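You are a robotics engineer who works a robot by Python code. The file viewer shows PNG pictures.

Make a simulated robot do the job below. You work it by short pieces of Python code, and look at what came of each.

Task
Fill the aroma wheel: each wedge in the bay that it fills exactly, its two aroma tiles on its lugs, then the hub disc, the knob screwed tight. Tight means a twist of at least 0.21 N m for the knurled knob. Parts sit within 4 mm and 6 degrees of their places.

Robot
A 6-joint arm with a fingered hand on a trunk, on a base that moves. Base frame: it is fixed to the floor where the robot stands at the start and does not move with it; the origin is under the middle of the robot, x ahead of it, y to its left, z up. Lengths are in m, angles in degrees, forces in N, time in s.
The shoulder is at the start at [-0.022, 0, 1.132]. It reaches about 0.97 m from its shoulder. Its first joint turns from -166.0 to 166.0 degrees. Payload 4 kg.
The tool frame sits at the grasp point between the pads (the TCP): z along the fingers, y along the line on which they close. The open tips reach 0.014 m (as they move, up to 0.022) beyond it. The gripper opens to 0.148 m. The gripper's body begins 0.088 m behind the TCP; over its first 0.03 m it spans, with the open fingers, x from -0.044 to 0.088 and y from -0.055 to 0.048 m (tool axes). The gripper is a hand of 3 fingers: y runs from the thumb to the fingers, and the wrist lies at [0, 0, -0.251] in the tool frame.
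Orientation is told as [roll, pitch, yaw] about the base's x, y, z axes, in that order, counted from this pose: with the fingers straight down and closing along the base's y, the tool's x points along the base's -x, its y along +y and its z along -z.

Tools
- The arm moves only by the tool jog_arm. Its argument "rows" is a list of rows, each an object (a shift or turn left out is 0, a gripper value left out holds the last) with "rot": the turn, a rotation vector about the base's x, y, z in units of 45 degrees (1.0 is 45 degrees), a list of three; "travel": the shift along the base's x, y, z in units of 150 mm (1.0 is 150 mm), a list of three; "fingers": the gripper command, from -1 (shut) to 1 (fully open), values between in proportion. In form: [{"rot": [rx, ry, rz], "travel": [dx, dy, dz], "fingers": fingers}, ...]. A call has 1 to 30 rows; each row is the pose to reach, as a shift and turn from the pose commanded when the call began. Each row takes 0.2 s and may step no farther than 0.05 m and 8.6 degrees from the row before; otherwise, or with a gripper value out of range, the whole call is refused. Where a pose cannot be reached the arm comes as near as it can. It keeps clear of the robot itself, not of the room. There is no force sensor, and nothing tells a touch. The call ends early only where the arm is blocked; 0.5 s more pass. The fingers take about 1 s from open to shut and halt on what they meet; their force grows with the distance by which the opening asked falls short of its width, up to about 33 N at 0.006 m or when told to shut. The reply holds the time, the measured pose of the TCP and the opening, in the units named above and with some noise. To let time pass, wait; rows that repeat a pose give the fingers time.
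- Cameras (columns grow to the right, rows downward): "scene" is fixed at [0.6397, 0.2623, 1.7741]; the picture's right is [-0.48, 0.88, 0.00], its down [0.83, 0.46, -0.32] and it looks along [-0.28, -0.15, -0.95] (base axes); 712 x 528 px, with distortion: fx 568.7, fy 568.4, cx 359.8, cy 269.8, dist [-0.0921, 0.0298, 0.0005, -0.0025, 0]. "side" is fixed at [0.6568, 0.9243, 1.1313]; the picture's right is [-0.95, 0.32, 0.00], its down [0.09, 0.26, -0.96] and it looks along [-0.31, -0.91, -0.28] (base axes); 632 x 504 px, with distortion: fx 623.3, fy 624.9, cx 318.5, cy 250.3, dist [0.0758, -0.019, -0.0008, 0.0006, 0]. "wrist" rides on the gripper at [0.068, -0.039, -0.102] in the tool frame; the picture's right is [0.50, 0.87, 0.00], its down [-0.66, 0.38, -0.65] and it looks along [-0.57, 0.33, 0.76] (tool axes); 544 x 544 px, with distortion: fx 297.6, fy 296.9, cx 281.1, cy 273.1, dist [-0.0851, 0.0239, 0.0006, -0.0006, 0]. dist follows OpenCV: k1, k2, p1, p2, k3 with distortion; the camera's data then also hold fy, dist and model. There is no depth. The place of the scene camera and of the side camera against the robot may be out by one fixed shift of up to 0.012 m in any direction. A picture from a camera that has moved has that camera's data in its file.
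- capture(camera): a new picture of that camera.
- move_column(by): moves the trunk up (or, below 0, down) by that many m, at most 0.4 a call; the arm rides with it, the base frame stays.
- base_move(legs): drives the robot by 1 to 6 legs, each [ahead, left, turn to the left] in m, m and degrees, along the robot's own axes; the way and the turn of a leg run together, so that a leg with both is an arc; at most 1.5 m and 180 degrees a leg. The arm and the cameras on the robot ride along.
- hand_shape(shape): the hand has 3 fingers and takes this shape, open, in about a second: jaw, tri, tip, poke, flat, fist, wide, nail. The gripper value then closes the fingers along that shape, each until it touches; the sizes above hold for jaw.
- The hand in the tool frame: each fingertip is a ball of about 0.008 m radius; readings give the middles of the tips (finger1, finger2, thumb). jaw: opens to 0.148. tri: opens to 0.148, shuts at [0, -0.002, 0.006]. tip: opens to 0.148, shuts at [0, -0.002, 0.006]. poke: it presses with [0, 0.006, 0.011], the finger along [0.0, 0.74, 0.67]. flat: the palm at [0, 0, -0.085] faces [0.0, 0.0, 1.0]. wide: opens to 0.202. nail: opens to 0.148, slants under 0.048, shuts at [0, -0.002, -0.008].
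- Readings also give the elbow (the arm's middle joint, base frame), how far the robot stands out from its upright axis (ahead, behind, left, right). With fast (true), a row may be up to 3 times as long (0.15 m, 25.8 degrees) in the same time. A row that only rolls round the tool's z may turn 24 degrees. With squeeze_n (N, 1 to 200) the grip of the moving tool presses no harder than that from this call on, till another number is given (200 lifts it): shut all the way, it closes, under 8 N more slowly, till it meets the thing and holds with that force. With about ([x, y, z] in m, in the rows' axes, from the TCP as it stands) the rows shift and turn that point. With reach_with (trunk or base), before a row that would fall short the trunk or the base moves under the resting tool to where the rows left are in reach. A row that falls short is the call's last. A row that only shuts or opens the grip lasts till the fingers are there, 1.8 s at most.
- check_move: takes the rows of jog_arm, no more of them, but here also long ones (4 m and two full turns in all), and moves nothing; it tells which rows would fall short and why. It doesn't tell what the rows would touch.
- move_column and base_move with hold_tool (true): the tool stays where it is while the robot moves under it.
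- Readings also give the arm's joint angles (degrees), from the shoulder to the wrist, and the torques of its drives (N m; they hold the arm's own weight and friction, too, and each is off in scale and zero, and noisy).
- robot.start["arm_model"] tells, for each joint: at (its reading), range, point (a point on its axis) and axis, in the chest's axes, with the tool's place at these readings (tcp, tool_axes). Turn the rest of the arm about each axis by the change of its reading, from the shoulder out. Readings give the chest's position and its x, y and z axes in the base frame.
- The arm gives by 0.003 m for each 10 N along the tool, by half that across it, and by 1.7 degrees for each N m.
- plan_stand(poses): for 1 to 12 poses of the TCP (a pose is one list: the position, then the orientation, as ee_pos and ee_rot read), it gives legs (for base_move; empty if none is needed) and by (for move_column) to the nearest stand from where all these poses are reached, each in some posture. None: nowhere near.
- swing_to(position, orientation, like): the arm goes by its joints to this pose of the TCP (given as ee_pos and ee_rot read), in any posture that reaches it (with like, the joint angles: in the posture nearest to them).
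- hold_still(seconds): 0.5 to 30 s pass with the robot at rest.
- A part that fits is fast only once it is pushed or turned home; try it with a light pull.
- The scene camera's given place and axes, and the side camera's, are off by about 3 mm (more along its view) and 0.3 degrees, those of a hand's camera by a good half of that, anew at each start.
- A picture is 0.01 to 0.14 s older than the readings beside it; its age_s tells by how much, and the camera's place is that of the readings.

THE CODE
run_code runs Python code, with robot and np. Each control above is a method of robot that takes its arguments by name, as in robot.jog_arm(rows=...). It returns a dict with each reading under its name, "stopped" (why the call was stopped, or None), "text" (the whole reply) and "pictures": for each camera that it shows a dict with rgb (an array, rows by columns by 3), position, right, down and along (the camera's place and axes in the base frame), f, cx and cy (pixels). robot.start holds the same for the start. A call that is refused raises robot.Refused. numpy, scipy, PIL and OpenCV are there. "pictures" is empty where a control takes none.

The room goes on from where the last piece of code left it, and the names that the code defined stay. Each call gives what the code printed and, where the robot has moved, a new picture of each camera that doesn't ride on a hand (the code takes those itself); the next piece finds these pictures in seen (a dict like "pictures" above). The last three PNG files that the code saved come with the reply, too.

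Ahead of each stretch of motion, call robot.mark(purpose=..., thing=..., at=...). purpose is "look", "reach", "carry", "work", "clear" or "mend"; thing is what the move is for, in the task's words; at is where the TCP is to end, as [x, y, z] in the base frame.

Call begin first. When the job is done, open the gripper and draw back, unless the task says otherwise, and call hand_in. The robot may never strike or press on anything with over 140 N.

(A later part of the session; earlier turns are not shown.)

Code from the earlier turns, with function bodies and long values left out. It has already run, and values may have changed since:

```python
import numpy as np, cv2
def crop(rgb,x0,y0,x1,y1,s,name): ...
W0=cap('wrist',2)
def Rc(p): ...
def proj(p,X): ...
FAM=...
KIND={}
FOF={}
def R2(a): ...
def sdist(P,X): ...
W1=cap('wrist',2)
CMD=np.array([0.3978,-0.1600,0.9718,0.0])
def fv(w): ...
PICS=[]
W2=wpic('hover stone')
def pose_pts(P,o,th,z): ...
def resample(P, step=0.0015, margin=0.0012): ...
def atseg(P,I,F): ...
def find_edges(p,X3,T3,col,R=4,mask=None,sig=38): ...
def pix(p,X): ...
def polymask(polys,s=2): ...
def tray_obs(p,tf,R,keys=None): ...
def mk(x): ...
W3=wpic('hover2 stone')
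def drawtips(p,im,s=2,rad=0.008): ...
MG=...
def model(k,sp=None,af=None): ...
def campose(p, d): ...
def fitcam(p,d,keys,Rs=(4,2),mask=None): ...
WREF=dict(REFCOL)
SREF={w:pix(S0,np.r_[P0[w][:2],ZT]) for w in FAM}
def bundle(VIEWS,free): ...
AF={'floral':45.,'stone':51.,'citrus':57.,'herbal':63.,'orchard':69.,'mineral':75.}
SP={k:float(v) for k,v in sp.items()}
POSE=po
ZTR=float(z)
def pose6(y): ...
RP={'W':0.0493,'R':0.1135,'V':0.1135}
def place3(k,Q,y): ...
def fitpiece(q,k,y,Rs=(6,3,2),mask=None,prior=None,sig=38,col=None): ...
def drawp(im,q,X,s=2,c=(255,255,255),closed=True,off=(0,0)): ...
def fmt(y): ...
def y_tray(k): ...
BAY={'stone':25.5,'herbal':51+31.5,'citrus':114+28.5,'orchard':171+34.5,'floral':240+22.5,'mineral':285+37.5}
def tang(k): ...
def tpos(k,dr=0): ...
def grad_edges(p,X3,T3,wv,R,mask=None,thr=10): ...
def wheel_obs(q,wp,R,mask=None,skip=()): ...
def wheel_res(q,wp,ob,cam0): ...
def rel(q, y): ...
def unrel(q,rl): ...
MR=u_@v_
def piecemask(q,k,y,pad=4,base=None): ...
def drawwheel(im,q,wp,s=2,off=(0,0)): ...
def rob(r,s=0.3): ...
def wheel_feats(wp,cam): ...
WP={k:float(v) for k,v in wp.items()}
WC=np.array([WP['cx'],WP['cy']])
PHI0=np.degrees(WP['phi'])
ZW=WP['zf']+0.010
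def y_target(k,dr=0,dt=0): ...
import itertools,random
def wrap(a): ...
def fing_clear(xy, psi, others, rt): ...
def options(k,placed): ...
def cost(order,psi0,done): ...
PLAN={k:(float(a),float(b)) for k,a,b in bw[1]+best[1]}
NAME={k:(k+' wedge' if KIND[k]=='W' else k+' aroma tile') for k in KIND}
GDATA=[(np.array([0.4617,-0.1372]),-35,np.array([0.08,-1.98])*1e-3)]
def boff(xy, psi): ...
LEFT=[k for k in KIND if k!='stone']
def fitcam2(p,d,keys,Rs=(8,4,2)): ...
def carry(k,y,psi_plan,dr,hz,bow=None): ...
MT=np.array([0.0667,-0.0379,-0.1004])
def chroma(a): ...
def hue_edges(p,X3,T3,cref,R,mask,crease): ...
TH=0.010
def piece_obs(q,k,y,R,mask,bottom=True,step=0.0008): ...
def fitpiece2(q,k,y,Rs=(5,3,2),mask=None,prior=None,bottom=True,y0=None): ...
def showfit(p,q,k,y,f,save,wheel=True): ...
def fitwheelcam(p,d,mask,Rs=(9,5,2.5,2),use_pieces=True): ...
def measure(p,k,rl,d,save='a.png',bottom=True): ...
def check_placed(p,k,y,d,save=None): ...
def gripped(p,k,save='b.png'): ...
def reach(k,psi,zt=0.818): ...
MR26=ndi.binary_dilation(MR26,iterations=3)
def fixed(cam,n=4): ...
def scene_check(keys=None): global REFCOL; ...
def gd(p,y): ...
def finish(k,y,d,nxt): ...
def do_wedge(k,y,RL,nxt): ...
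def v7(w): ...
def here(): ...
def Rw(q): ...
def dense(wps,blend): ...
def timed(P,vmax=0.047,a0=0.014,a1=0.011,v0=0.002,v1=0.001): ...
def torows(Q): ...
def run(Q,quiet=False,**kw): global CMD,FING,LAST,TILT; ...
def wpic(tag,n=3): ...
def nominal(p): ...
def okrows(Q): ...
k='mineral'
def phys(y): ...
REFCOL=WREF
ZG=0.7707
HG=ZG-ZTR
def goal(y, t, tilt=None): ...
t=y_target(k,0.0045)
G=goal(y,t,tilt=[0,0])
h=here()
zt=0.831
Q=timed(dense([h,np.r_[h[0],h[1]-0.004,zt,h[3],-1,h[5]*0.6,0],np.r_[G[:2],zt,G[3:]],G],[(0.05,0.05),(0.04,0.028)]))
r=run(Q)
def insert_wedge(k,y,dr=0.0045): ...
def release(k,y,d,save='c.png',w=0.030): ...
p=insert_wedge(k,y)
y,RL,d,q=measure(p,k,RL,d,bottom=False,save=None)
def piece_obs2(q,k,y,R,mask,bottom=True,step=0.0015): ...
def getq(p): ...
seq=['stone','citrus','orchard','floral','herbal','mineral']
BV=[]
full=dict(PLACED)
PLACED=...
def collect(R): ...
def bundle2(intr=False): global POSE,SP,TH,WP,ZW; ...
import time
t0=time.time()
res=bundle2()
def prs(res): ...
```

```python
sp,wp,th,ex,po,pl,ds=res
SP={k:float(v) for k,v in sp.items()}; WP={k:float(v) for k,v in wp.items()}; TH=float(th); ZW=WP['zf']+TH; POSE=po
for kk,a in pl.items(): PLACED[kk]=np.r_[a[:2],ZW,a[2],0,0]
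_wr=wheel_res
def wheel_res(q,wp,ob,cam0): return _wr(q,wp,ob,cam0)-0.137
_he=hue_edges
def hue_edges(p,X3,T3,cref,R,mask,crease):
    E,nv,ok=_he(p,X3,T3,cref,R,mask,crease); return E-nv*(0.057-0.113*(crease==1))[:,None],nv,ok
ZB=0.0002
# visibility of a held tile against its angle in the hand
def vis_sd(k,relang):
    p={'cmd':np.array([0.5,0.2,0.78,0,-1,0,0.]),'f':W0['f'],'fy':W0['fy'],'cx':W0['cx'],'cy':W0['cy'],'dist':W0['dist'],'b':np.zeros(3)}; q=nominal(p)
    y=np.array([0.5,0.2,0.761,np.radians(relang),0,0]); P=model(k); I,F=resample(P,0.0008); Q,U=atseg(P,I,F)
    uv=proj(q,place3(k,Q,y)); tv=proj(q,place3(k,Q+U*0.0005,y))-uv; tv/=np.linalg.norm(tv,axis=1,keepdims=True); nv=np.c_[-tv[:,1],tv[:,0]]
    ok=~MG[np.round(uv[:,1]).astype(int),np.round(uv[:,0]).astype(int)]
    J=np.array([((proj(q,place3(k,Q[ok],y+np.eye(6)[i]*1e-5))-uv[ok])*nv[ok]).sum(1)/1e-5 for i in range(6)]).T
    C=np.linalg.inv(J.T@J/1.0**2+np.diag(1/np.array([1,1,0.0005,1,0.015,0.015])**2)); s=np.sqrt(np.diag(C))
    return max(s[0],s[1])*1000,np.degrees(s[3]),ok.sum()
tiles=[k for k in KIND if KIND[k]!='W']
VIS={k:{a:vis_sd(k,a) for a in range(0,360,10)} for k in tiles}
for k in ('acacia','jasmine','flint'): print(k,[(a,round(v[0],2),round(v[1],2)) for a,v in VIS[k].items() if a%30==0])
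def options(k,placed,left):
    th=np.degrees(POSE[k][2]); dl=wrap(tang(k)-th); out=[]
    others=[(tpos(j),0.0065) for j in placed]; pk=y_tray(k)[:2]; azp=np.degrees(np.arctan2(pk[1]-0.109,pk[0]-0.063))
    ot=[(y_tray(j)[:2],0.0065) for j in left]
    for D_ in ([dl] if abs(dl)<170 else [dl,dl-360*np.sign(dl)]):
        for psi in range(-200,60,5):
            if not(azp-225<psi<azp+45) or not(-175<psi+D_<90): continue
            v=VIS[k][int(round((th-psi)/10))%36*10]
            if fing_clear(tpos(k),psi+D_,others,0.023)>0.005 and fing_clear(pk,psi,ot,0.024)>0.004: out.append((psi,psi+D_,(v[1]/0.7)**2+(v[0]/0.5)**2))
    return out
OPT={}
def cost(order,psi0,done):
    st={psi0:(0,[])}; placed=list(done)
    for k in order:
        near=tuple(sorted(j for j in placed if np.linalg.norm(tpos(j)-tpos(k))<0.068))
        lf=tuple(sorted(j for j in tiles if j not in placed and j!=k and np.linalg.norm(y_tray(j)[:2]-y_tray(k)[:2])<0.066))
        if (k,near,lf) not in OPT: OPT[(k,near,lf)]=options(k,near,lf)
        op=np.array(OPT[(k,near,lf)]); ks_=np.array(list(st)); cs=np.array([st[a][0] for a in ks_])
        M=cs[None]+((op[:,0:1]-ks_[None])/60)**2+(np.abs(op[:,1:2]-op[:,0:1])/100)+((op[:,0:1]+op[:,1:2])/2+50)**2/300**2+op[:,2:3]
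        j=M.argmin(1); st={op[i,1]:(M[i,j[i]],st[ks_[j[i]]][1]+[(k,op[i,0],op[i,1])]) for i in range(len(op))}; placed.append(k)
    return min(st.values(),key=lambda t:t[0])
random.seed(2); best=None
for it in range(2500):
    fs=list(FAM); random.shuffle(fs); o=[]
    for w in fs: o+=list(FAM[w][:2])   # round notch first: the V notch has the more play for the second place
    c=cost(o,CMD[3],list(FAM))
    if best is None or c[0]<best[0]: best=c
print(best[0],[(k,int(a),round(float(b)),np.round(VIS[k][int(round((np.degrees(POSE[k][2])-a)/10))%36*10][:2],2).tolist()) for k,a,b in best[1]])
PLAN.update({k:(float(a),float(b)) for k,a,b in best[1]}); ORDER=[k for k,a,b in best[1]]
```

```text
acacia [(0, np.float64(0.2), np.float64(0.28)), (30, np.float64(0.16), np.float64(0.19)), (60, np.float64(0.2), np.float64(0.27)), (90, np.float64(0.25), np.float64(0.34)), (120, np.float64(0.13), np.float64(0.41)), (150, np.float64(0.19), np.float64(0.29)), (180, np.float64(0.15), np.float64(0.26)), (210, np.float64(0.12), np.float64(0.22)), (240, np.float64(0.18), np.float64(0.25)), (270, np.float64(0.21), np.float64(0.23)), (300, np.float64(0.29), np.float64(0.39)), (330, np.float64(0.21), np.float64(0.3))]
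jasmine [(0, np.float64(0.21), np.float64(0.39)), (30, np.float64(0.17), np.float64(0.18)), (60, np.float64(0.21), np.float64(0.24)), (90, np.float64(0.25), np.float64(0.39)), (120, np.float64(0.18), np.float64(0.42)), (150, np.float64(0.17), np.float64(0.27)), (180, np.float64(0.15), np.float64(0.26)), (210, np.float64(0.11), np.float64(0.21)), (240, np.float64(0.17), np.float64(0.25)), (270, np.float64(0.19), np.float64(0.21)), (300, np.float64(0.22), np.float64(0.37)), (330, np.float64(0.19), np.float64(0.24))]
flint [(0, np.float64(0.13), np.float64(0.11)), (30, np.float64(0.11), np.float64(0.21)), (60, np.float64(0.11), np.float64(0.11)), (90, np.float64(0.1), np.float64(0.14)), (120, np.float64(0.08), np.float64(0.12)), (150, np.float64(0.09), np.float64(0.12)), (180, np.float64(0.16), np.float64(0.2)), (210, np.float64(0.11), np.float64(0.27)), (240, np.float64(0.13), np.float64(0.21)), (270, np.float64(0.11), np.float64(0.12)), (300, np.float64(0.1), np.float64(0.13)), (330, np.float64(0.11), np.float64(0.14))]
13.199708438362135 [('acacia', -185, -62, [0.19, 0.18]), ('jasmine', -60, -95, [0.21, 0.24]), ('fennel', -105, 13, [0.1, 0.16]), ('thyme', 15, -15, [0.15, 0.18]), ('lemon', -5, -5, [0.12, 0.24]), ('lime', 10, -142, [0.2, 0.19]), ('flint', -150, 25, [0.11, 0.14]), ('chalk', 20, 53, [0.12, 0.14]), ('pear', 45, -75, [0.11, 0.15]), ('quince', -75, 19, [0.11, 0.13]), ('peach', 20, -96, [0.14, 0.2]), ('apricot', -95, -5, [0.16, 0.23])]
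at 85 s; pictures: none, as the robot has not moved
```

```python
def bottle_gap(Q):
    g=1
    for q in Q:
        q=v7(q); Rt=Rw(q).as_matrix()@np.diag([-1,1,-1.])
        for loc,rad in (([0.078,-0.045,-0.115],0.028),([0,0,-0.10],0.06),([0,0,-0.25],0.085),([0,0,0.02],0.055)):
            c=q[:3]+Rt@np.array(loc); g=min(g,np.linalg.norm(c[:2]-[0.765,0.348])-0.04-rad)
    return g
SQ=7
def reach(k,psi,zt=0.818):
    pk=y_tray(k)[:2]; g=pk-boff(pk,psi); h=here(); w=fv(0.033)
    Q=timed(dense([h,[h[0],h[1],zt,h[3],h[4]],[g[0],g[1],zt-0.006,psi,w],[g[0],g[1],ZG,psi,w]],[(zt-h[2]-0.016,0.06),(0.06,0.021)]))
    Q[:,4]=np.where(np.arange(len(Q))>=3,w,h[4])
    Q=np.r_[Q,[Q[-1]]]; Q[-1,4]=-1; okrows(Q); assert bottle_gap(Q)>0.02,bottle_gap(Q)
    robot.mark(purpose='reach',thing=NAME[k],at=[float(g[0]),float(g[1]),ZG])
    r=run(Q,squeeze_n=SQ); print(r['fingertips'])
    return wpic('grip '+k)
def grip_ok():
    t=np.array(LAST['fingertips']); rr=np.hypot(t[:,0],t[:,1]); return rr.min()>0.0100 and rr.max()<0.0145 and rr.mean()>0.011
def poly2(k,y,step=0.002):
    P=model(k); I,F=resample(P,step,0); Q=np.r_[atseg(P,I,F)[0],P]
    return place3(k,P,y)[:,:2],place3(k,Q,y)[:,:2]
def gaps(k,y):
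    w=FOF[k]; o=[j for j in FAM[w][:2] if j!=k][0]; P,Q=poly2(k,y); out={}
    for nm,j,yy in (('wedge',w,PLACED[w]),('mate',o,PLACED.get(o,y_target(o)))):
        Pj,Qj=poly2(j,yy); out[nm]=np.r_[sdist(Pj,Q),sdist(P,Qj)].min()
    a=np.radians(PHI0+BAY[w]+(-1 if KIND[k]=='R' else 1)*AF[w]/2); n=np.array([-np.sin(a),np.cos(a)])*(1 if KIND[k]=='R' else -1)
    out['rib']=((Q-WC)@n).min()-WP['w']; out['rim']=WP['ri']-np.linalg.norm(Q-WC,axis=1).max()
    return out
def tile_place(k):
    w=FOF[k]; a=np.radians(tang(k)); u=np.array([np.cos(a),np.sin(a)]); t=np.array([-u[1],u[0]])
    yw=PLACED[w]; y0=y_target(w); lug=WC+u*0.092; lug2=R2(yw[3]-y0[3])@(lug-y0[:2])+yw[:2]; dl=lug2-lug
    dr=max(dl@u-0.0006,-0.0009); best=None
    for dt in np.arange(-0.001,0.00101,0.0001):
        g=gaps(k,y_target(k,max(dr,dl@u),dt)); s=min(g['rib'],g['mate'],0.00085-abs(dt-dl@t))
        if best is None or s>best[0]: best=(s,dt,g)
    print('aim',k,'dr %.2f dt %.2f'%(dr*1000,best[1]*1000),{a:round(float(b*1000),2) for a,b in best[2].items()})
    return dr,best[1]
def tile_pose(k,dr,dt,h0,tau):
    # h0: height of the tile's inner lower edge over the floor; tau: raise of its outer edge, degrees
    y=y_target(k,dr,dt); a=y[3]; ta=np.radians(tau); ui=RP['R']-SP['R2']*np.cos(np.radians(AF[FOF[k]]/4))
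    y[4:6]=ta*np.array([np.sin(a),-np.cos(a)]); y[2]=WP['zf']+h0+ui*np.sin(ta)+TH*np.cos(ta)
    y[:2]+=np.array([np.cos(a),np.sin(a)])*(ui*(np.cos(ta)-1)-(TH-0.003)*np.sin(ta))
    return y
TAU=6.; DRT=0.007
def carry_tile(k,y,bow=None):
    dr,dt=tile_place(k); AIM[k]=(dr,dt); h=here()
    G=goal(y,tile_pose(k,DRT,dt,0.0135,TAU)); G[3]+=360*round((PLAN[k][1]-G[3])/360); G[:2]-=boff(G[:2],G[3])-boff(h[:2],h[3]); zt=max(h[2]+0.058,G[2]+0.030)
    wps=[h,np.r_[h[:2],zt,h[3:]],np.r_[G[:2],zt,G[3:]],G]; bl=[(zt-h[2]-0.029,0.07),(0.05,zt-G[2]-0.005)]
    Q=timed(dense(wps,bl)); okrows(Q); assert bottle_gap(Q)>0.015,bottle_gap(Q)
    fin=y_target(k); robot.mark(purpose='carry',thing=NAME[k],at=[float(fin[0]),float(fin[1]),float(ZW+HG)])
    r=run(Q); print(r['fingertips'],'bottle gap %.3f'%bottle_gap(Q))
    if k in LEFT: LEFT.remove(k)
    return wpic('hover '+k)
AIM={}
def insert_tile(k,y):
    dr,dt=AIM[k]
    steps=[(DRT,0.0115,TAU),(DRT,0.008,TAU),(DRT-0.001,0.0055,TAU),(0.0025,0.005,TAU),(dr,0.0048,TAU),(dr,0.004,TAU*0.7),(dr,0.0018,TAU*0.25),(dr,-0.0003,0)]
    Q=np.array([goal(y,tile_pose(k,a,dt,b,c)) for a,b,c in steps])
    r=run(Q); print(r['fingertips']); return wpic('in '+k)
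k=ORDER[0]; p=reach(k,PLAN[k][0]); y,RL=gripped(p,k); print(grip_ok()); scene_check(list(FAM))
```

```text
rows 15 t 89.6 cmd [   0.6162    0.0783    0.7707 -185.       -1.        0.        0.    ] err mm [-1.  -0.4 -1.3] rot [0.1, -0.1, 175.4] w 0.0082 stop None
[[0.0116, 0.0052, 0.0051], [-0.0124, 0.0073, 0.005], [-0.0002, -0.0091, 0.006]]
tray cam d [ 0.92  2.46 -0.98] [-0.06  0.35  0.3 ] n 789 mad 0.12
grip xyz [616.65  75.73 751.84] yaw 183.98 tilt [-0.18  0.04] moved [-0.62 -2.43] turned -0.47 138 143 mad 0.12 | free xyz [616.54  75.69 751.57] yaw 183.95 tilt [-0.62  0.29]
peg in cam [  2.7  -17.36 141.85] off cmd [  0.41  -2.58 -18.86]
False
scene floral radial -0.79 tangential 0.03 yaw 0.16 208 208
scene stone radial -0.66 tangential -0.77 yaw 0.15 179 179
scene citrus radial -1.23 tangential 0.21 yaw -0.10 175 175
scene herbal radial -0.55 tangential -0.15 yaw -0.39 114 117
scene orchard radial 0.49 tangential 0.44 yaw 0.01 254 258
scene mineral radial -0.38 tangential -0.94 yaw -0.24 210 214
at 90 s; pictures: scene, side, b.png
```

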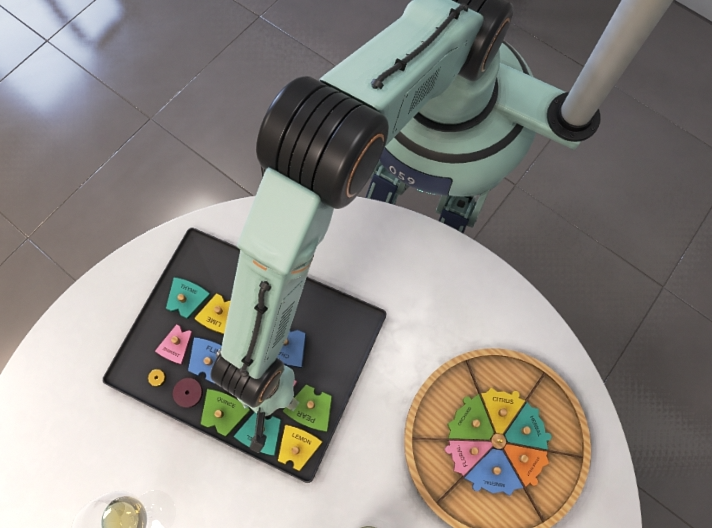

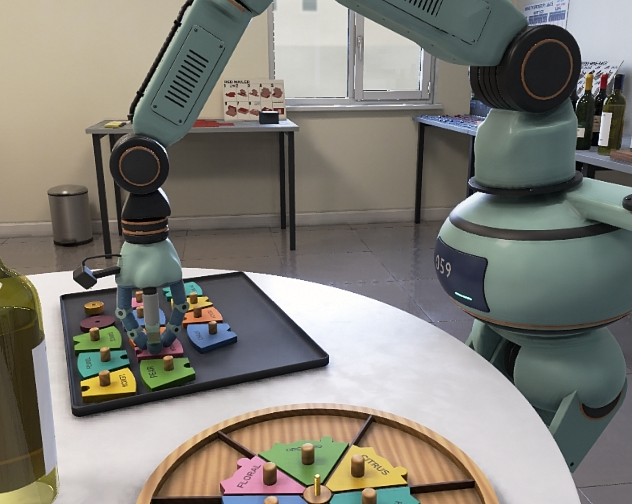

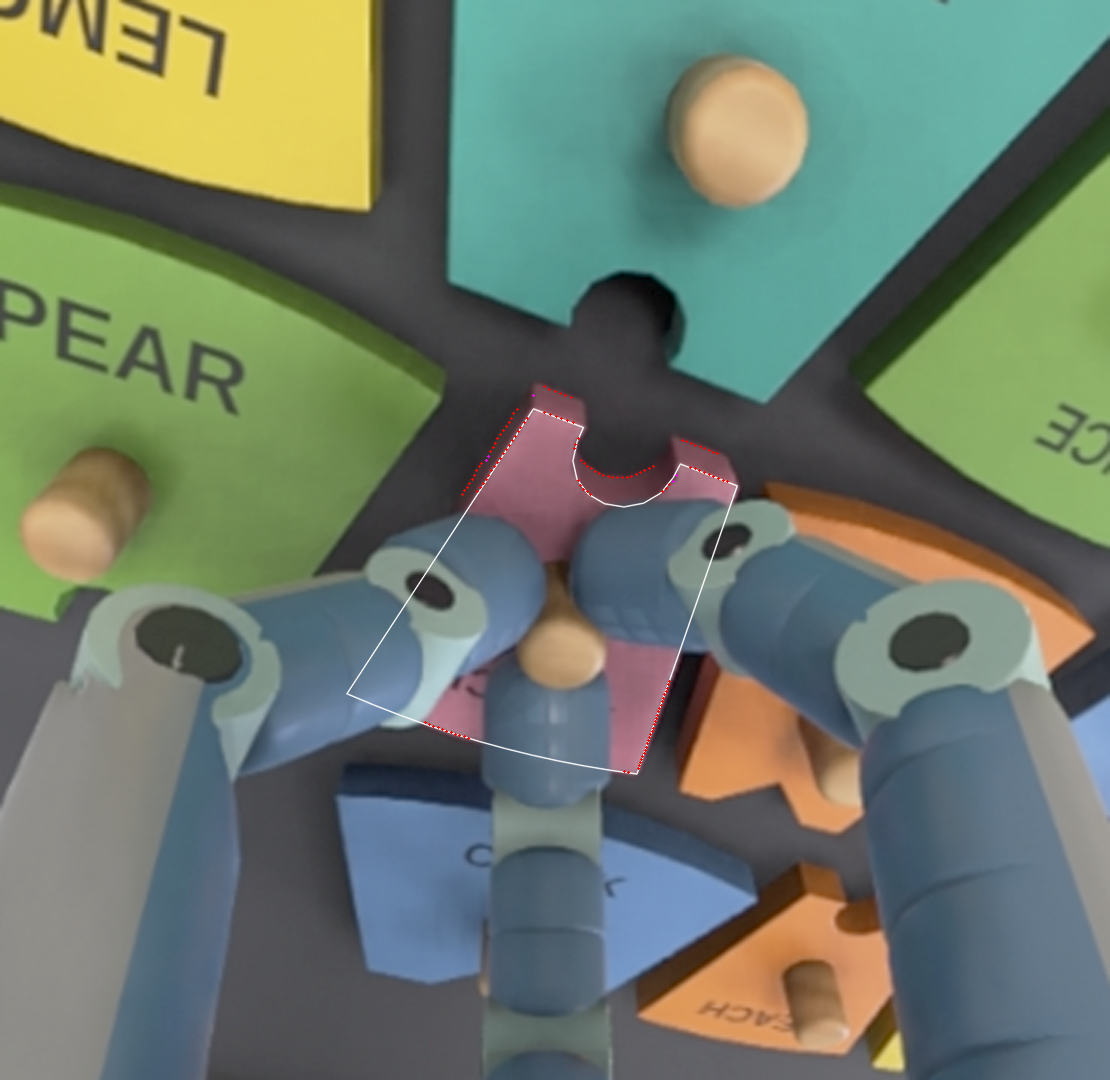

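```python
GDATA.pop(); gq=getq(p); GDATA.append((p['cmd'][:2],p['cmd'][3],p['b'][:2]+p['d'][:2]))
fin=y_target(k); robot.mark(purpose='carry',thing=NAME[k],at=[float(fin[0]),float(fin[1]),float(ZW+HG)])
h=here(); Q=np.array([h+np.array([0,0,dz,0,0,0,0]) for dz in (0.005,0.015,0.025,0.029)])
r=run(Q); print(r['fingertips'])
p=wpic('lift '+k); qn=nominal(p); y1=unrel(qn,RL)
f=fitpiece2(qn,k,y1,Rs=(4,2,2),mask=MG,prior=[0.002,0.002,0.001,0.05,0.02,0.02]); print('moved in hand',np.round((f['y']-y1)[:3]*1000,2),np.round(np.degrees((f['y']-y1)[3:]),2),f['inl'],f['n'])
showfit(p,qn,k,f['y'],f,'a.png',False)
```

```text
rows 4 t 90.7 cmd [   0.6162    0.0783    0.7997 -185.       -1.        0.        0.    ] err mm [-1.6  0.4  0.3] rot [0.0, 0.0, 175.4] w 0.0093 stop None
[[0.0112, 0.0052, 0.0055], [-0.0124, 0.0073, 0.005], [0.0001, -0.0091, 0.0049]]
moved in hand [0.22 0.41 1.01] [ 0.34  1.15 -0.45] 114 120
at 91 s; pictures: scene, side, a.png
```

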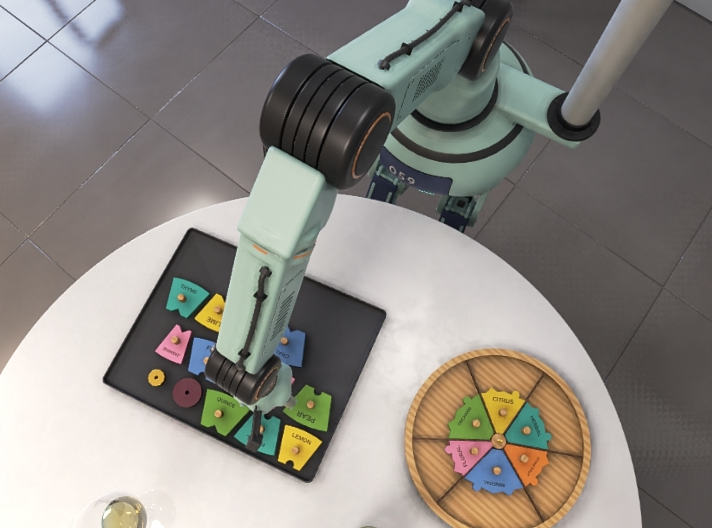

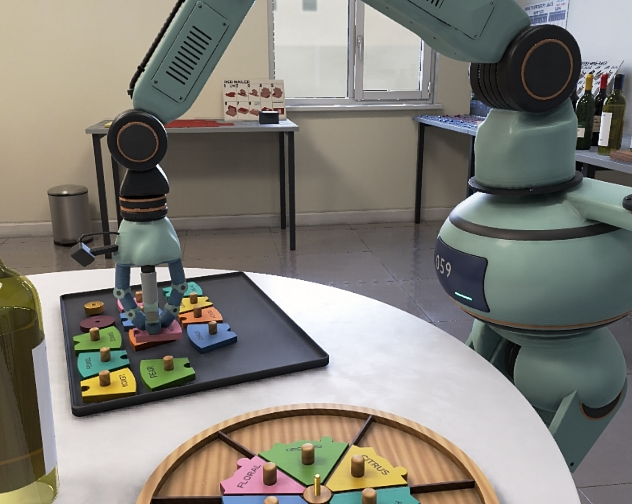

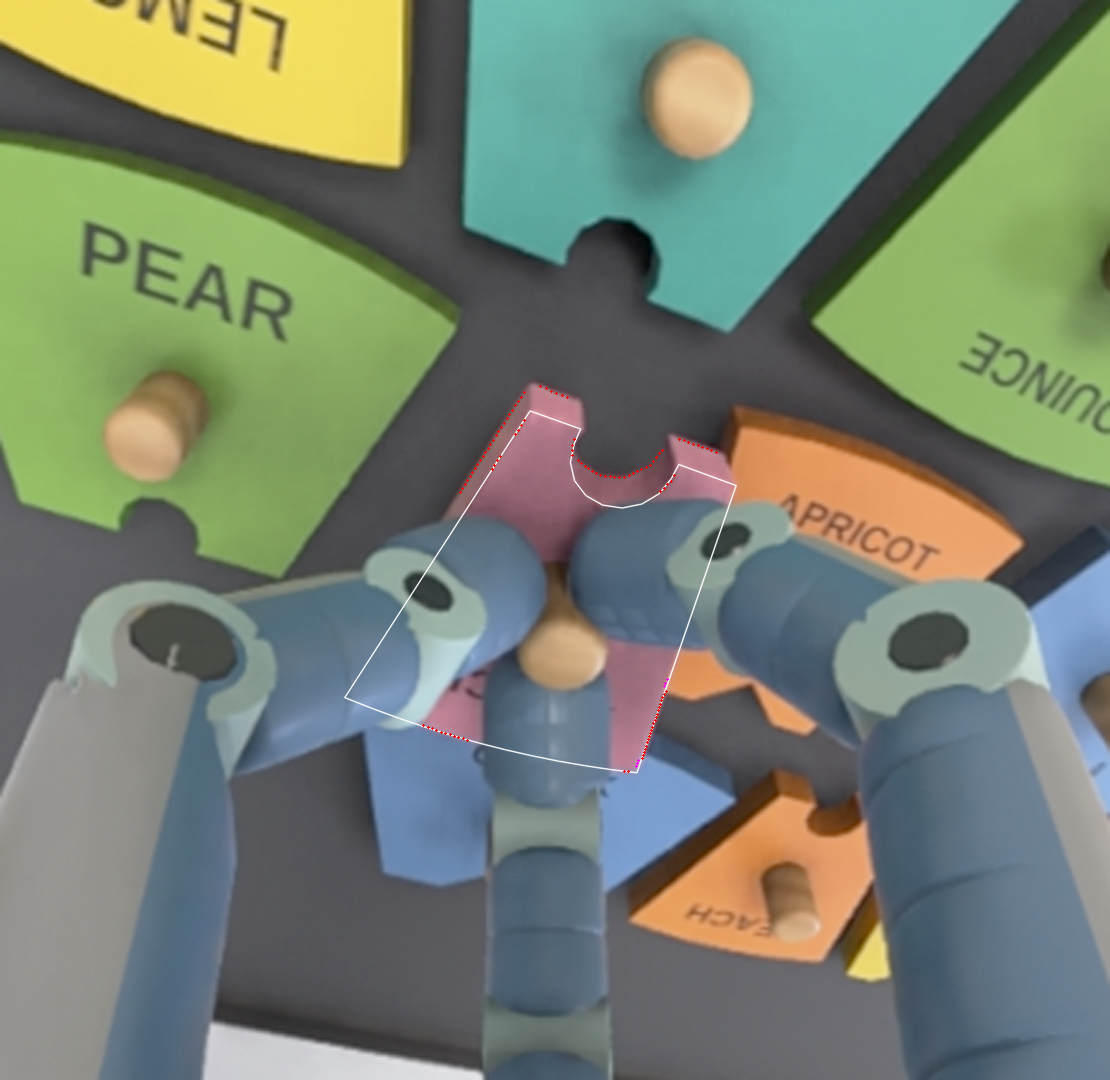

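```python
PREF=MR@(np.array([0,0,0.019])-MT)   # peg foot in the camera frame for an even grip
print(PREF*1000)
def tcp_off(p):
    q=getq(p); c=v7(p['cmd']); X=q['position']+Rc(q).T@PREF+Rw(c).apply([0,0,0.019]); return X-c[:3]
def rebuild():
    GDATA.clear()
    for pp in PICS:
        if 'q' in pp and not pp['tag'].startswith(('in ','mid ')): GDATA.append((pp['cmd'][:2],pp['cmd'][3],tcp_off(pp)[:2]))
def gd(p,y=None): rebuild()
rebuild(); print(np.round([np.r_[a,b,c*1000,(c-boff(a,b))*1000] for a,b,c in GDATA],2))
def carry_tile(k,y):
    dr,dt=tile_place(k); AIM[k]=(dr,dt); h=here()
    G=goal(y,tile_pose(k,DRT,dt,0.0135,TAU)); G[3]+=360*round((PLAN[k][1]-G[3])/360); G[:2]-=boff(G[:2],G[3])-boff(h[:2],h[3]); zt=max(ZG+0.058,G[2]+0.030)
    wps=[h,np.r_[h[:2],zt,h[3:]],np.r_[G[:2],zt,G[3:]],G]; bl=[(zt-ZG-0.029,0.07),(0.05,zt-G[2]-0.005)]
    Q=timed(dense(wps,bl)); okrows(Q); assert bottle_gap(Q)>0.015,bottle_gap(Q)
    fin=y_target(k); robot.mark(purpose='carry',thing=NAME[k],at=[float(fin[0]),float(fin[1]),float(ZW+HG)])
    r=run(Q); print(r['fingertips'],'bottle gap %.3f'%bottle_gap(Q))
    if k in LEFT: LEFT.remove(k)
    return wpic('hover '+k)
RL=rel(qn,f['y']); p.pop('b'); y=unrel(nominal(p),RL)
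p=carry_tile(k,y); y,RL,d,q=measure(p,k,RL,np.zeros(6))
t=tile_pose(k,DRT,AIM[k][1],0.0135,TAU); print('vs hover aim',np.round((y-t)[:3]*1000,2),np.round(wrap(np.degrees((y-t)[3:])),2))
D=fixed('side'); crop(D['rgb'],150,384,330,504,6,'b.png')
```

```text
[ -0.8606 -19.8754 140.5201]
[[   0.51    0.51   38.78    3.37   -0.85   -0.09   -0.08]
 [   0.45    0.45 -151.06    1.22    1.69   -0.5    -0.14]
 [   0.46    0.45 -151.14    2.42    2.3     0.69    0.47]
 [   0.53    0.14 -110.     -0.12    0.61   -0.17    0.28]
 [   0.5     0.41  -33.72    1.88    0.1     0.57    1.  ]
 [   0.5     0.41  -33.44    1.99   -1.5     0.67   -0.61]
 [   0.44    0.15   10.      1.63   -1.13    0.07    0.65]
 [   0.54    0.43  -35.33    1.62   -1.55    0.27   -0.68]
 [   0.54    0.43  -34.87    1.3    -1.08   -0.07   -0.21]
 [   0.46   -0.07    5.     -0.     -2.25   -0.79    0.02]
 [   0.46    0.5   -41.08    0.31   -0.71   -1.09   -0.15]
 [   0.47    0.49  -42.12    1.05    0.43   -0.32    0.97]
 [   0.45    0.07    0.      2.     -3.66    0.92   -1.72]
 [   0.55    0.48 -170.49    2.2     2.38   -0.2     0.41]
 [   0.55    0.48 -169.35    2.62    0.93    0.27   -1.03]
 [   0.62    0.08 -185.      1.4     1.82   -0.2     0.8 ]]
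aim acacia dr -0.90 dt 1.00 {'wedge': -9.67, 'mate': -12.3, 'rib': 1.55, 'rim': 2.07}
rows 20 t 95.1 cmd [  0.5725   0.368    0.7938 -61.7086  -1.      -4.84    -4.9173] err mm [ 0.8 -1.6 -1.7] rot [2.1, -6.7, -61.9] w 0.0101 stop None
[[0.0109, 0.0072, 0.0049], [-0.0124, 0.0073, 0.005], [0.0001, -0.0091, 0.0049]] bottle gap 0.076
code18:34: RuntimeWarning: invalid value encountered in cast
  if mask is not None: ok&=~mask[np.clip(np.round(E[:,1]).astype(int),0,mask.shape[0]-1),np.clip(np.round(E[:,0]).astype(int),0,mask.shape[1]-1)]
in hand moved [ 0.54  0.15 -0.13] [-0.35  0.76 -0.1 ] peg in cam [  2.83 -16.81 141.2 ]
cam d [-0.48 -0.08 -1.24] [-0.11 -0.25 -0.05] n (225, 192) mad 0.08 sd [0.07 0.1  0.06]
piece xyz [578.97 367.44 775.85] yaw -53.15 tilt [-4.12 -3.99] n 111 97 mad 0.12 sd [0.15 0.1  0.27] | free: xyz [578.68 367.47 776.26] yaw -53.10 tilt [-3.05 -4.51]
OFF target: radial 6.64 tangential 1.27 z 15.31 yaw -0.45
vs hover aim [ 0.5  -0.2  -0.94] [-0.45  0.66 -0.35]
at 95 s; pictures: scene, side, a.png, b.png
```

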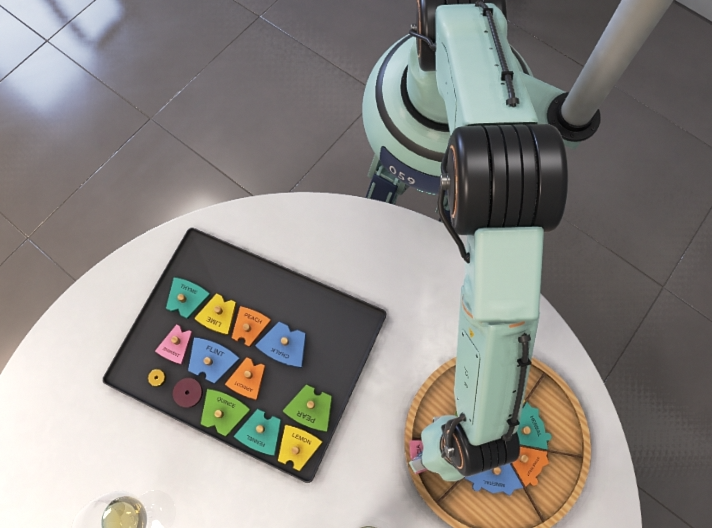

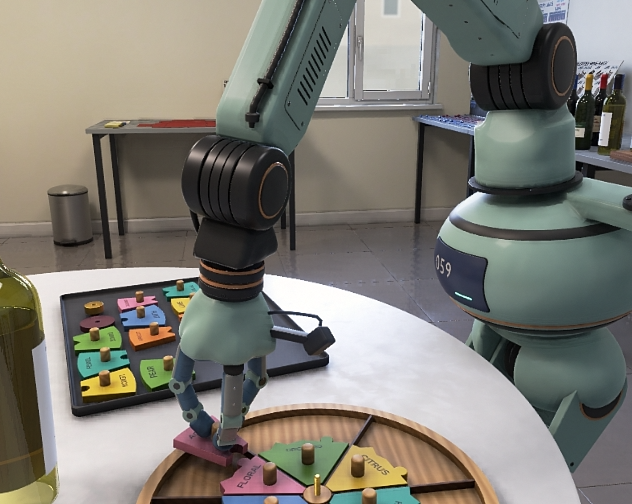

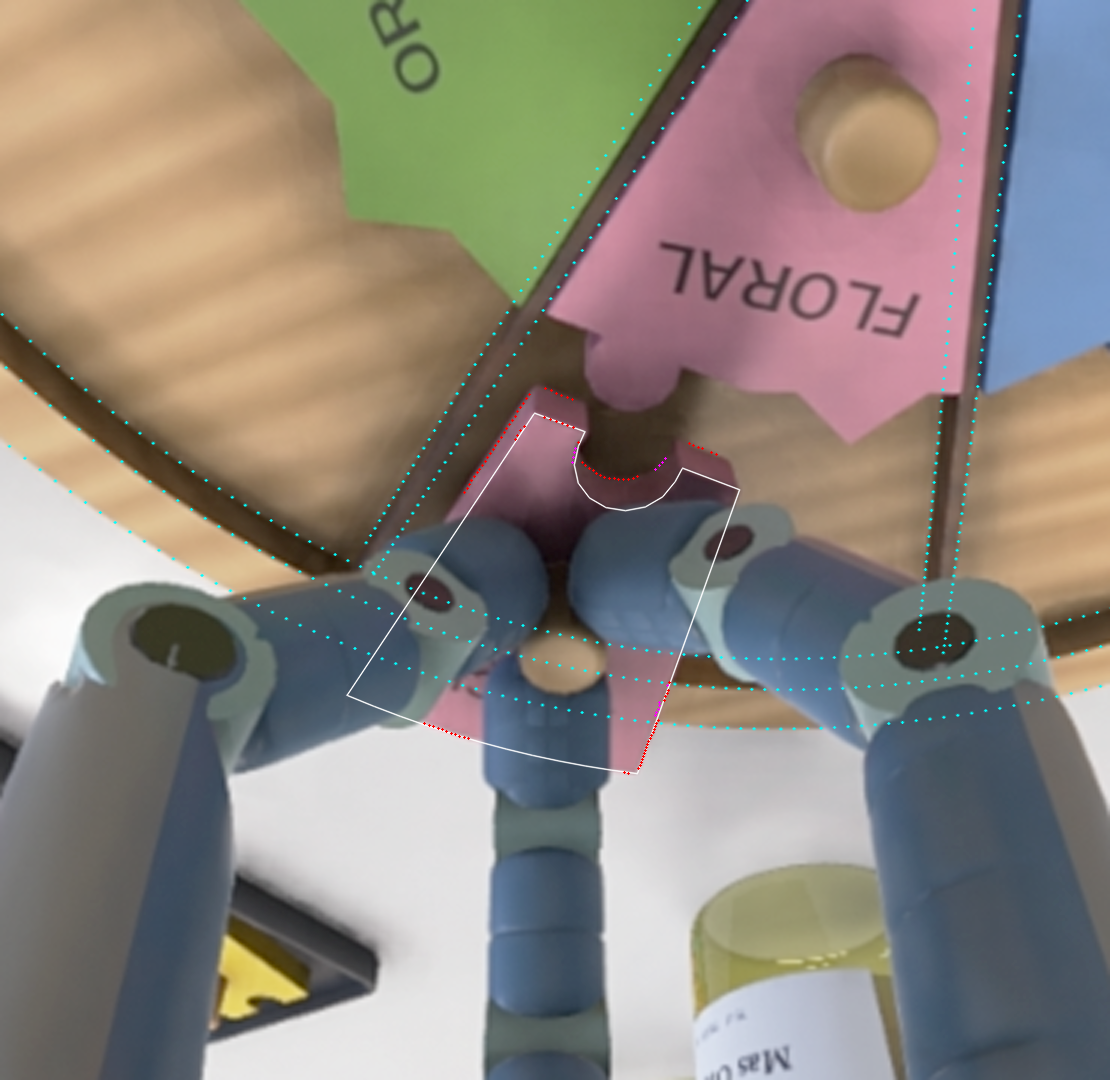

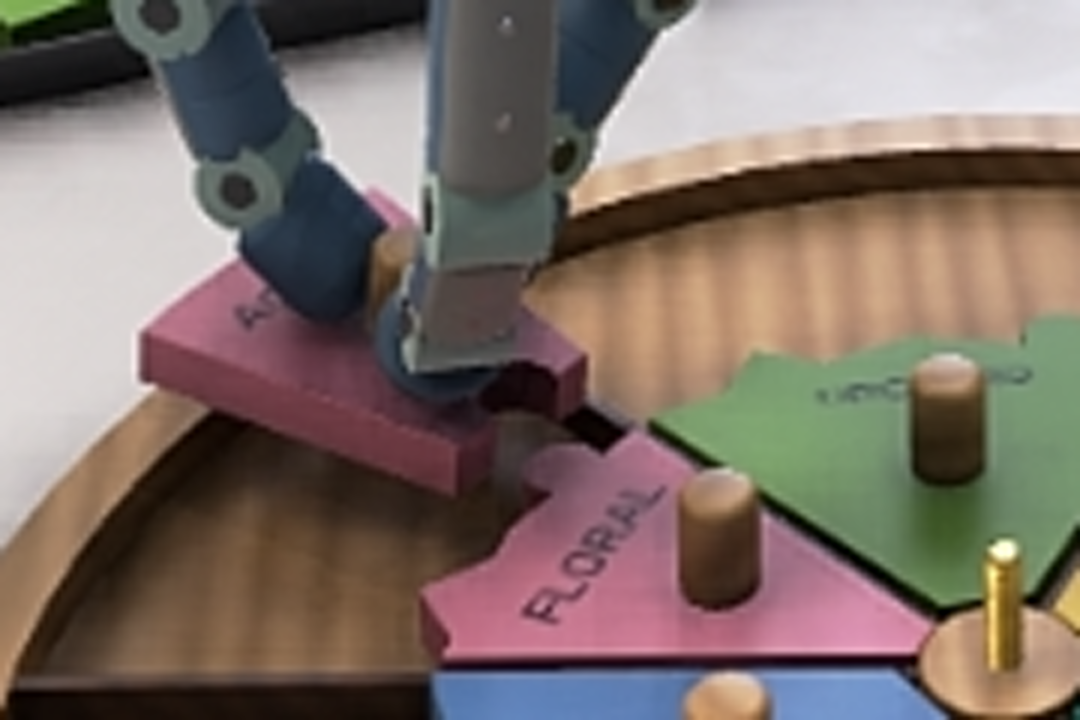

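```python
import warnings; warnings.filterwarnings('ignore')
def sd2(P,X):
    Pm=(P*1000).astype(np.float32); return np.array([-cv2.pointPolygonTest(Pm,(float(a),float(b)),True) for a,b in X*1000])/1000
def gaps(k,y):
    w=FOF[k]; o=[j for j in FAM[w][:2] if j!=k][0]; P,Q=poly2(k,y); out={}
    for nm,j,yy in (('wedge',w,PLACED[w]),('mate',o,PLACED.get(o,y_target(o)))):
        Pj,Qj=poly2(j,yy); out[nm]=np.r_[sd2(Pj,Q),sd2(P,Qj)].min()
    a=np.radians(PHI0+BAY[w]+(-1 if KIND[k]=='R' else 1)*AF[w]/2); n=np.array([-np.sin(a),np.cos(a)])*(1 if KIND[k]=='R' else -1)
    out['rib']=((Q-WC)@n).min()-WP['w']; out['rim']=WP['ri']-np.linalg.norm(Q-WC,axis=1).max()
    return out
AIM[k]=tile_place(k)
if abs(AIM[k][1])<0.0006:
    p=insert_tile(k,y); y,RL,d,q=measure(p,k,RL,d,bottom=False)
    D=fixed('side'); crop(D['rgb'],150,384,330,504,6,'b.png')
```

```text
aim acacia dr -0.90 dt -0.10 {'wedge': 0.57, 'mate': 0.62, 'rib': 0.47, 'rim': 2.25}
rows 8 t 97.2 cmd [  0.5681   0.3719   0.7785 -61.2621  -1.      -0.7157  -0.9377] err mm [-0.8  0.1  0.5] rot [0.3, -1.0, -61.1] w 0.0093 stop None
[[0.0109, 0.0072, 0.0049], [-0.0124, 0.0073, 0.005], [0.0001, -0.0091, 0.0049]]
in hand moved [-0.19 -0.    0.16] [ 0.42 -0.01 -0.31] peg in cam [  2.73 -16.83 140.97]
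cam d [-0.91  0.24  0.55] [-0.14 -0.01  0.03] n (190, 198) mad 0.09 sd [0.06 0.09 0.04]
piece xyz [572.37 372.88 761.9 ] yaw -52.19 tilt [-0.05 -0.07] n 77 67 mad 0.13 sd [0.18 0.11 0.31] | free: xyz [572.58 372.69 761.57] yaw -52.31 tilt [ 0.3  -0.98]
OFF target: radial -1.69 tangential -0.68 z 1.36 yaw 0.51
at 97 s; pictures: scene, side, a.png, b.png
```

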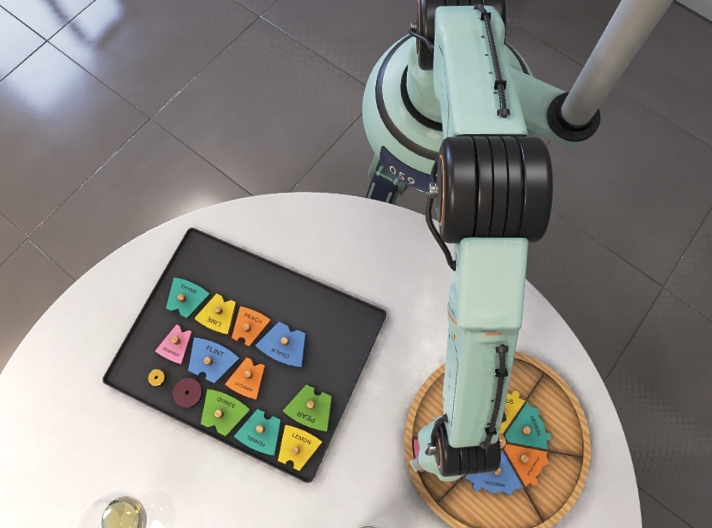

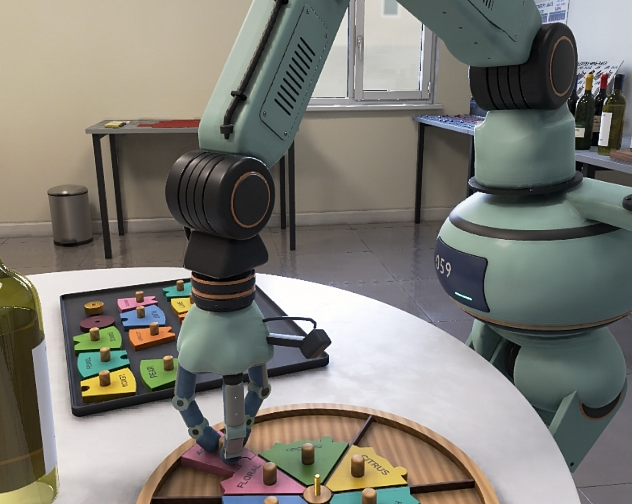

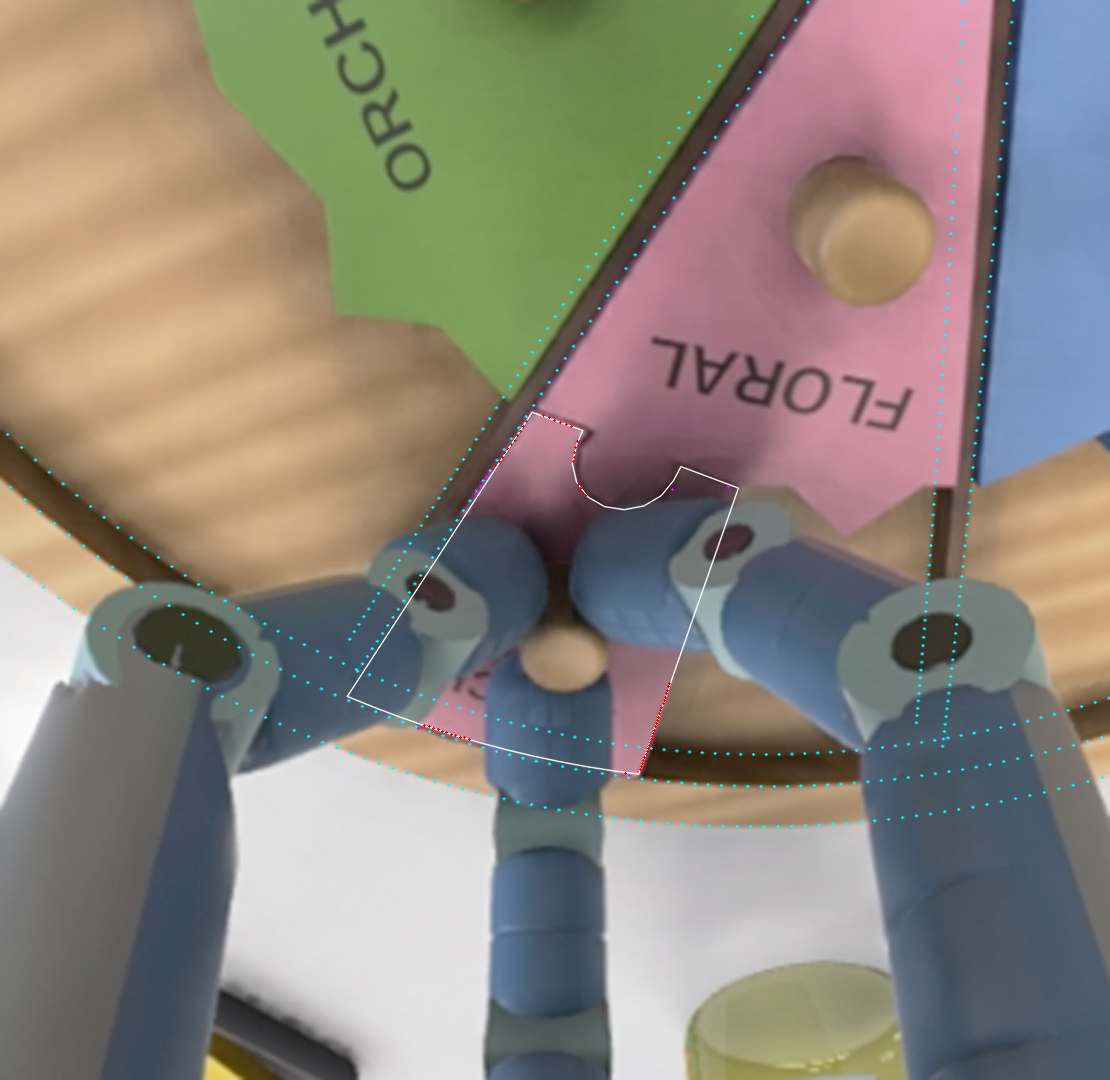

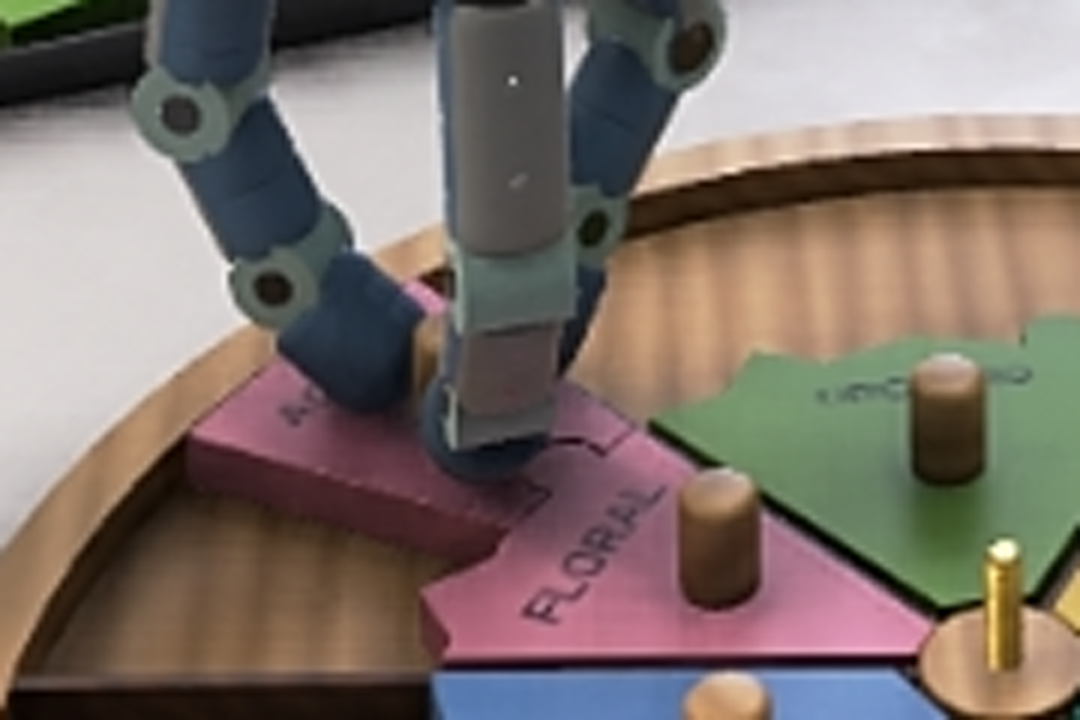

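```python
def gripped(p,k,save='b.png'):
    qn=nominal(p); others=[j for j in LEFT if j!=k]; d=np.zeros(6)
    qn['mask']=MG|piecemask(qn,k,y_tray(k),pad=5)
    try:
        d,ob,m=fitcam2(qn,np.zeros(6),others); print('tray cam d',np.round(d[:3]*1000,2),np.round(np.degrees(d[3:]),2),'n',ob,'mad %.2f'%m)
    except Exception as e: print('no tray fit',e); ob=0
    good=ob>=150 and m<0.2
    if not good: d=np.zeros(6)
    q=campose(qn,d); p['d']=d
    if good: p['q']={a:q[a] for a in ('position','right','down','along')}
    y0=y_tray(k); y0[2]=ZTR+ZB
    f=fitpiece2(q,k,y0,Rs=(9,4,2,2),mask=MG,prior=[1,1,0.0003 if good else 0.0007,1,0.004,0.004]); y=f['y']
    f6=fitpiece2(q,k,y,Rs=(2,),mask=MG)
    print('grip',fmt(y),'moved',np.round((y-y_tray(k))[:2]*1000,2),'turned %.2f'%wrap(np.degrees(y[3]-y0[3])),f['inl'],f['n'],'mad %.2f'%f['mad'],'| free',fmt(f6['y']))
    rl=rel(q,y); print('peg in cam',np.round(rl[1]*1000,2),'even grip:',grip_ok()); p['y']=y; p['k']=k
    rebuild()
    if save: showfit(p,q,k,y,f,save,wheel=False)
    p2=dict(p); p2.pop('b'); return unrel(nominal(p2),rl),rl
def scene_update(keys,save='c.png'):
    global REFCOL
    S=fixed('scene'); REFCOL=SREF; out={}
    for kk in keys:
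        yy=PLACED[kk]; f=fitpiece2(S,kk,yy,Rs=(1.5,1.2),prior=[0.002,0.002,0.00005,0.03,0.0005,0.0005],bottom=False)
        if f is None: print(kk,'hidden'); continue
        t=y_target(kk); e=f['y']-t; er=R2(t[3]).T@e[:2]; out[kk]=f['y']
        print('scene',kk,'radial %.2f tangential %.2f yaw %.2f'%(er[0]*1000,er[1]*1000,wrap(np.degrees(e[3]))),f['inl'],f['n'])
    REFCOL=WREF
    if save: crop(S['rgb'],400,342,600,528,5,save)
    return out
rebuild()
f,f6=release(k,y,d,save='a.png')
k=ORDER[1]; p=reach(k,PLAN[k][0]); y,RL=gripped(p,k); scene_update(['floral','acacia'])
```

```text
rows 1 t 98.2 cmd [  0.5681   0.3719   0.7785 -61.2621  -0.5946  -0.7157  -0.9377] err mm [-0.8  0.1  0.5] rot [0.3, -1.0, -61.1] w 0.0309 stop None
[[0.0195, 0.0112, 0.0056], [-0.02, 0.0122, 0.0047], [0.0002, -0.0223, 0.0063]]
PLACED acacia radial -1.16 tangential -0.31 yaw 0.19 mad 0.20 101 102 | free z -1.13 tilt [ 0.06 -0.72] cam d [-0.9   0.35  0.5 ]
rows 17 t 103.2 cmd [  0.6252  -0.1288   0.7707 -60.      -1.       0.       0.    ] err mm [-0.  -0.5 -0.6] rot [0.0, 0.1, -60.2] w 0.011 stop None
[[0.0109, 0.0062, 0.0059], [-0.011, 0.0065, 0.0047], [-0.0003, -0.0136, 0.0048]]
tray cam d [ 0.14  1.59 -0.17] [-0.24 -0.31 -0.19] n 351 mad 0.10
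grip xyz [ 626.09 -129.92  752.26] yaw 2.91 tilt [ 0.03 -0.1 ] moved [1.59 0.54] turned -1.56 103 112 mad 0.12 | free xyz [ 625.98 -129.85  752.52] yaw 2.90 tilt [0.16 0.06]
peg in cam [ -0.68 -18.99 141.  ] even grip: True
scene floral radial -0.76 tangential 0.06 yaw 0.16 196 196
scene acacia radial -0.28 tangential -0.20 yaw 0.58 147 147
at 103 s; pictures: scene, side, a.png, b.png, c.png
```

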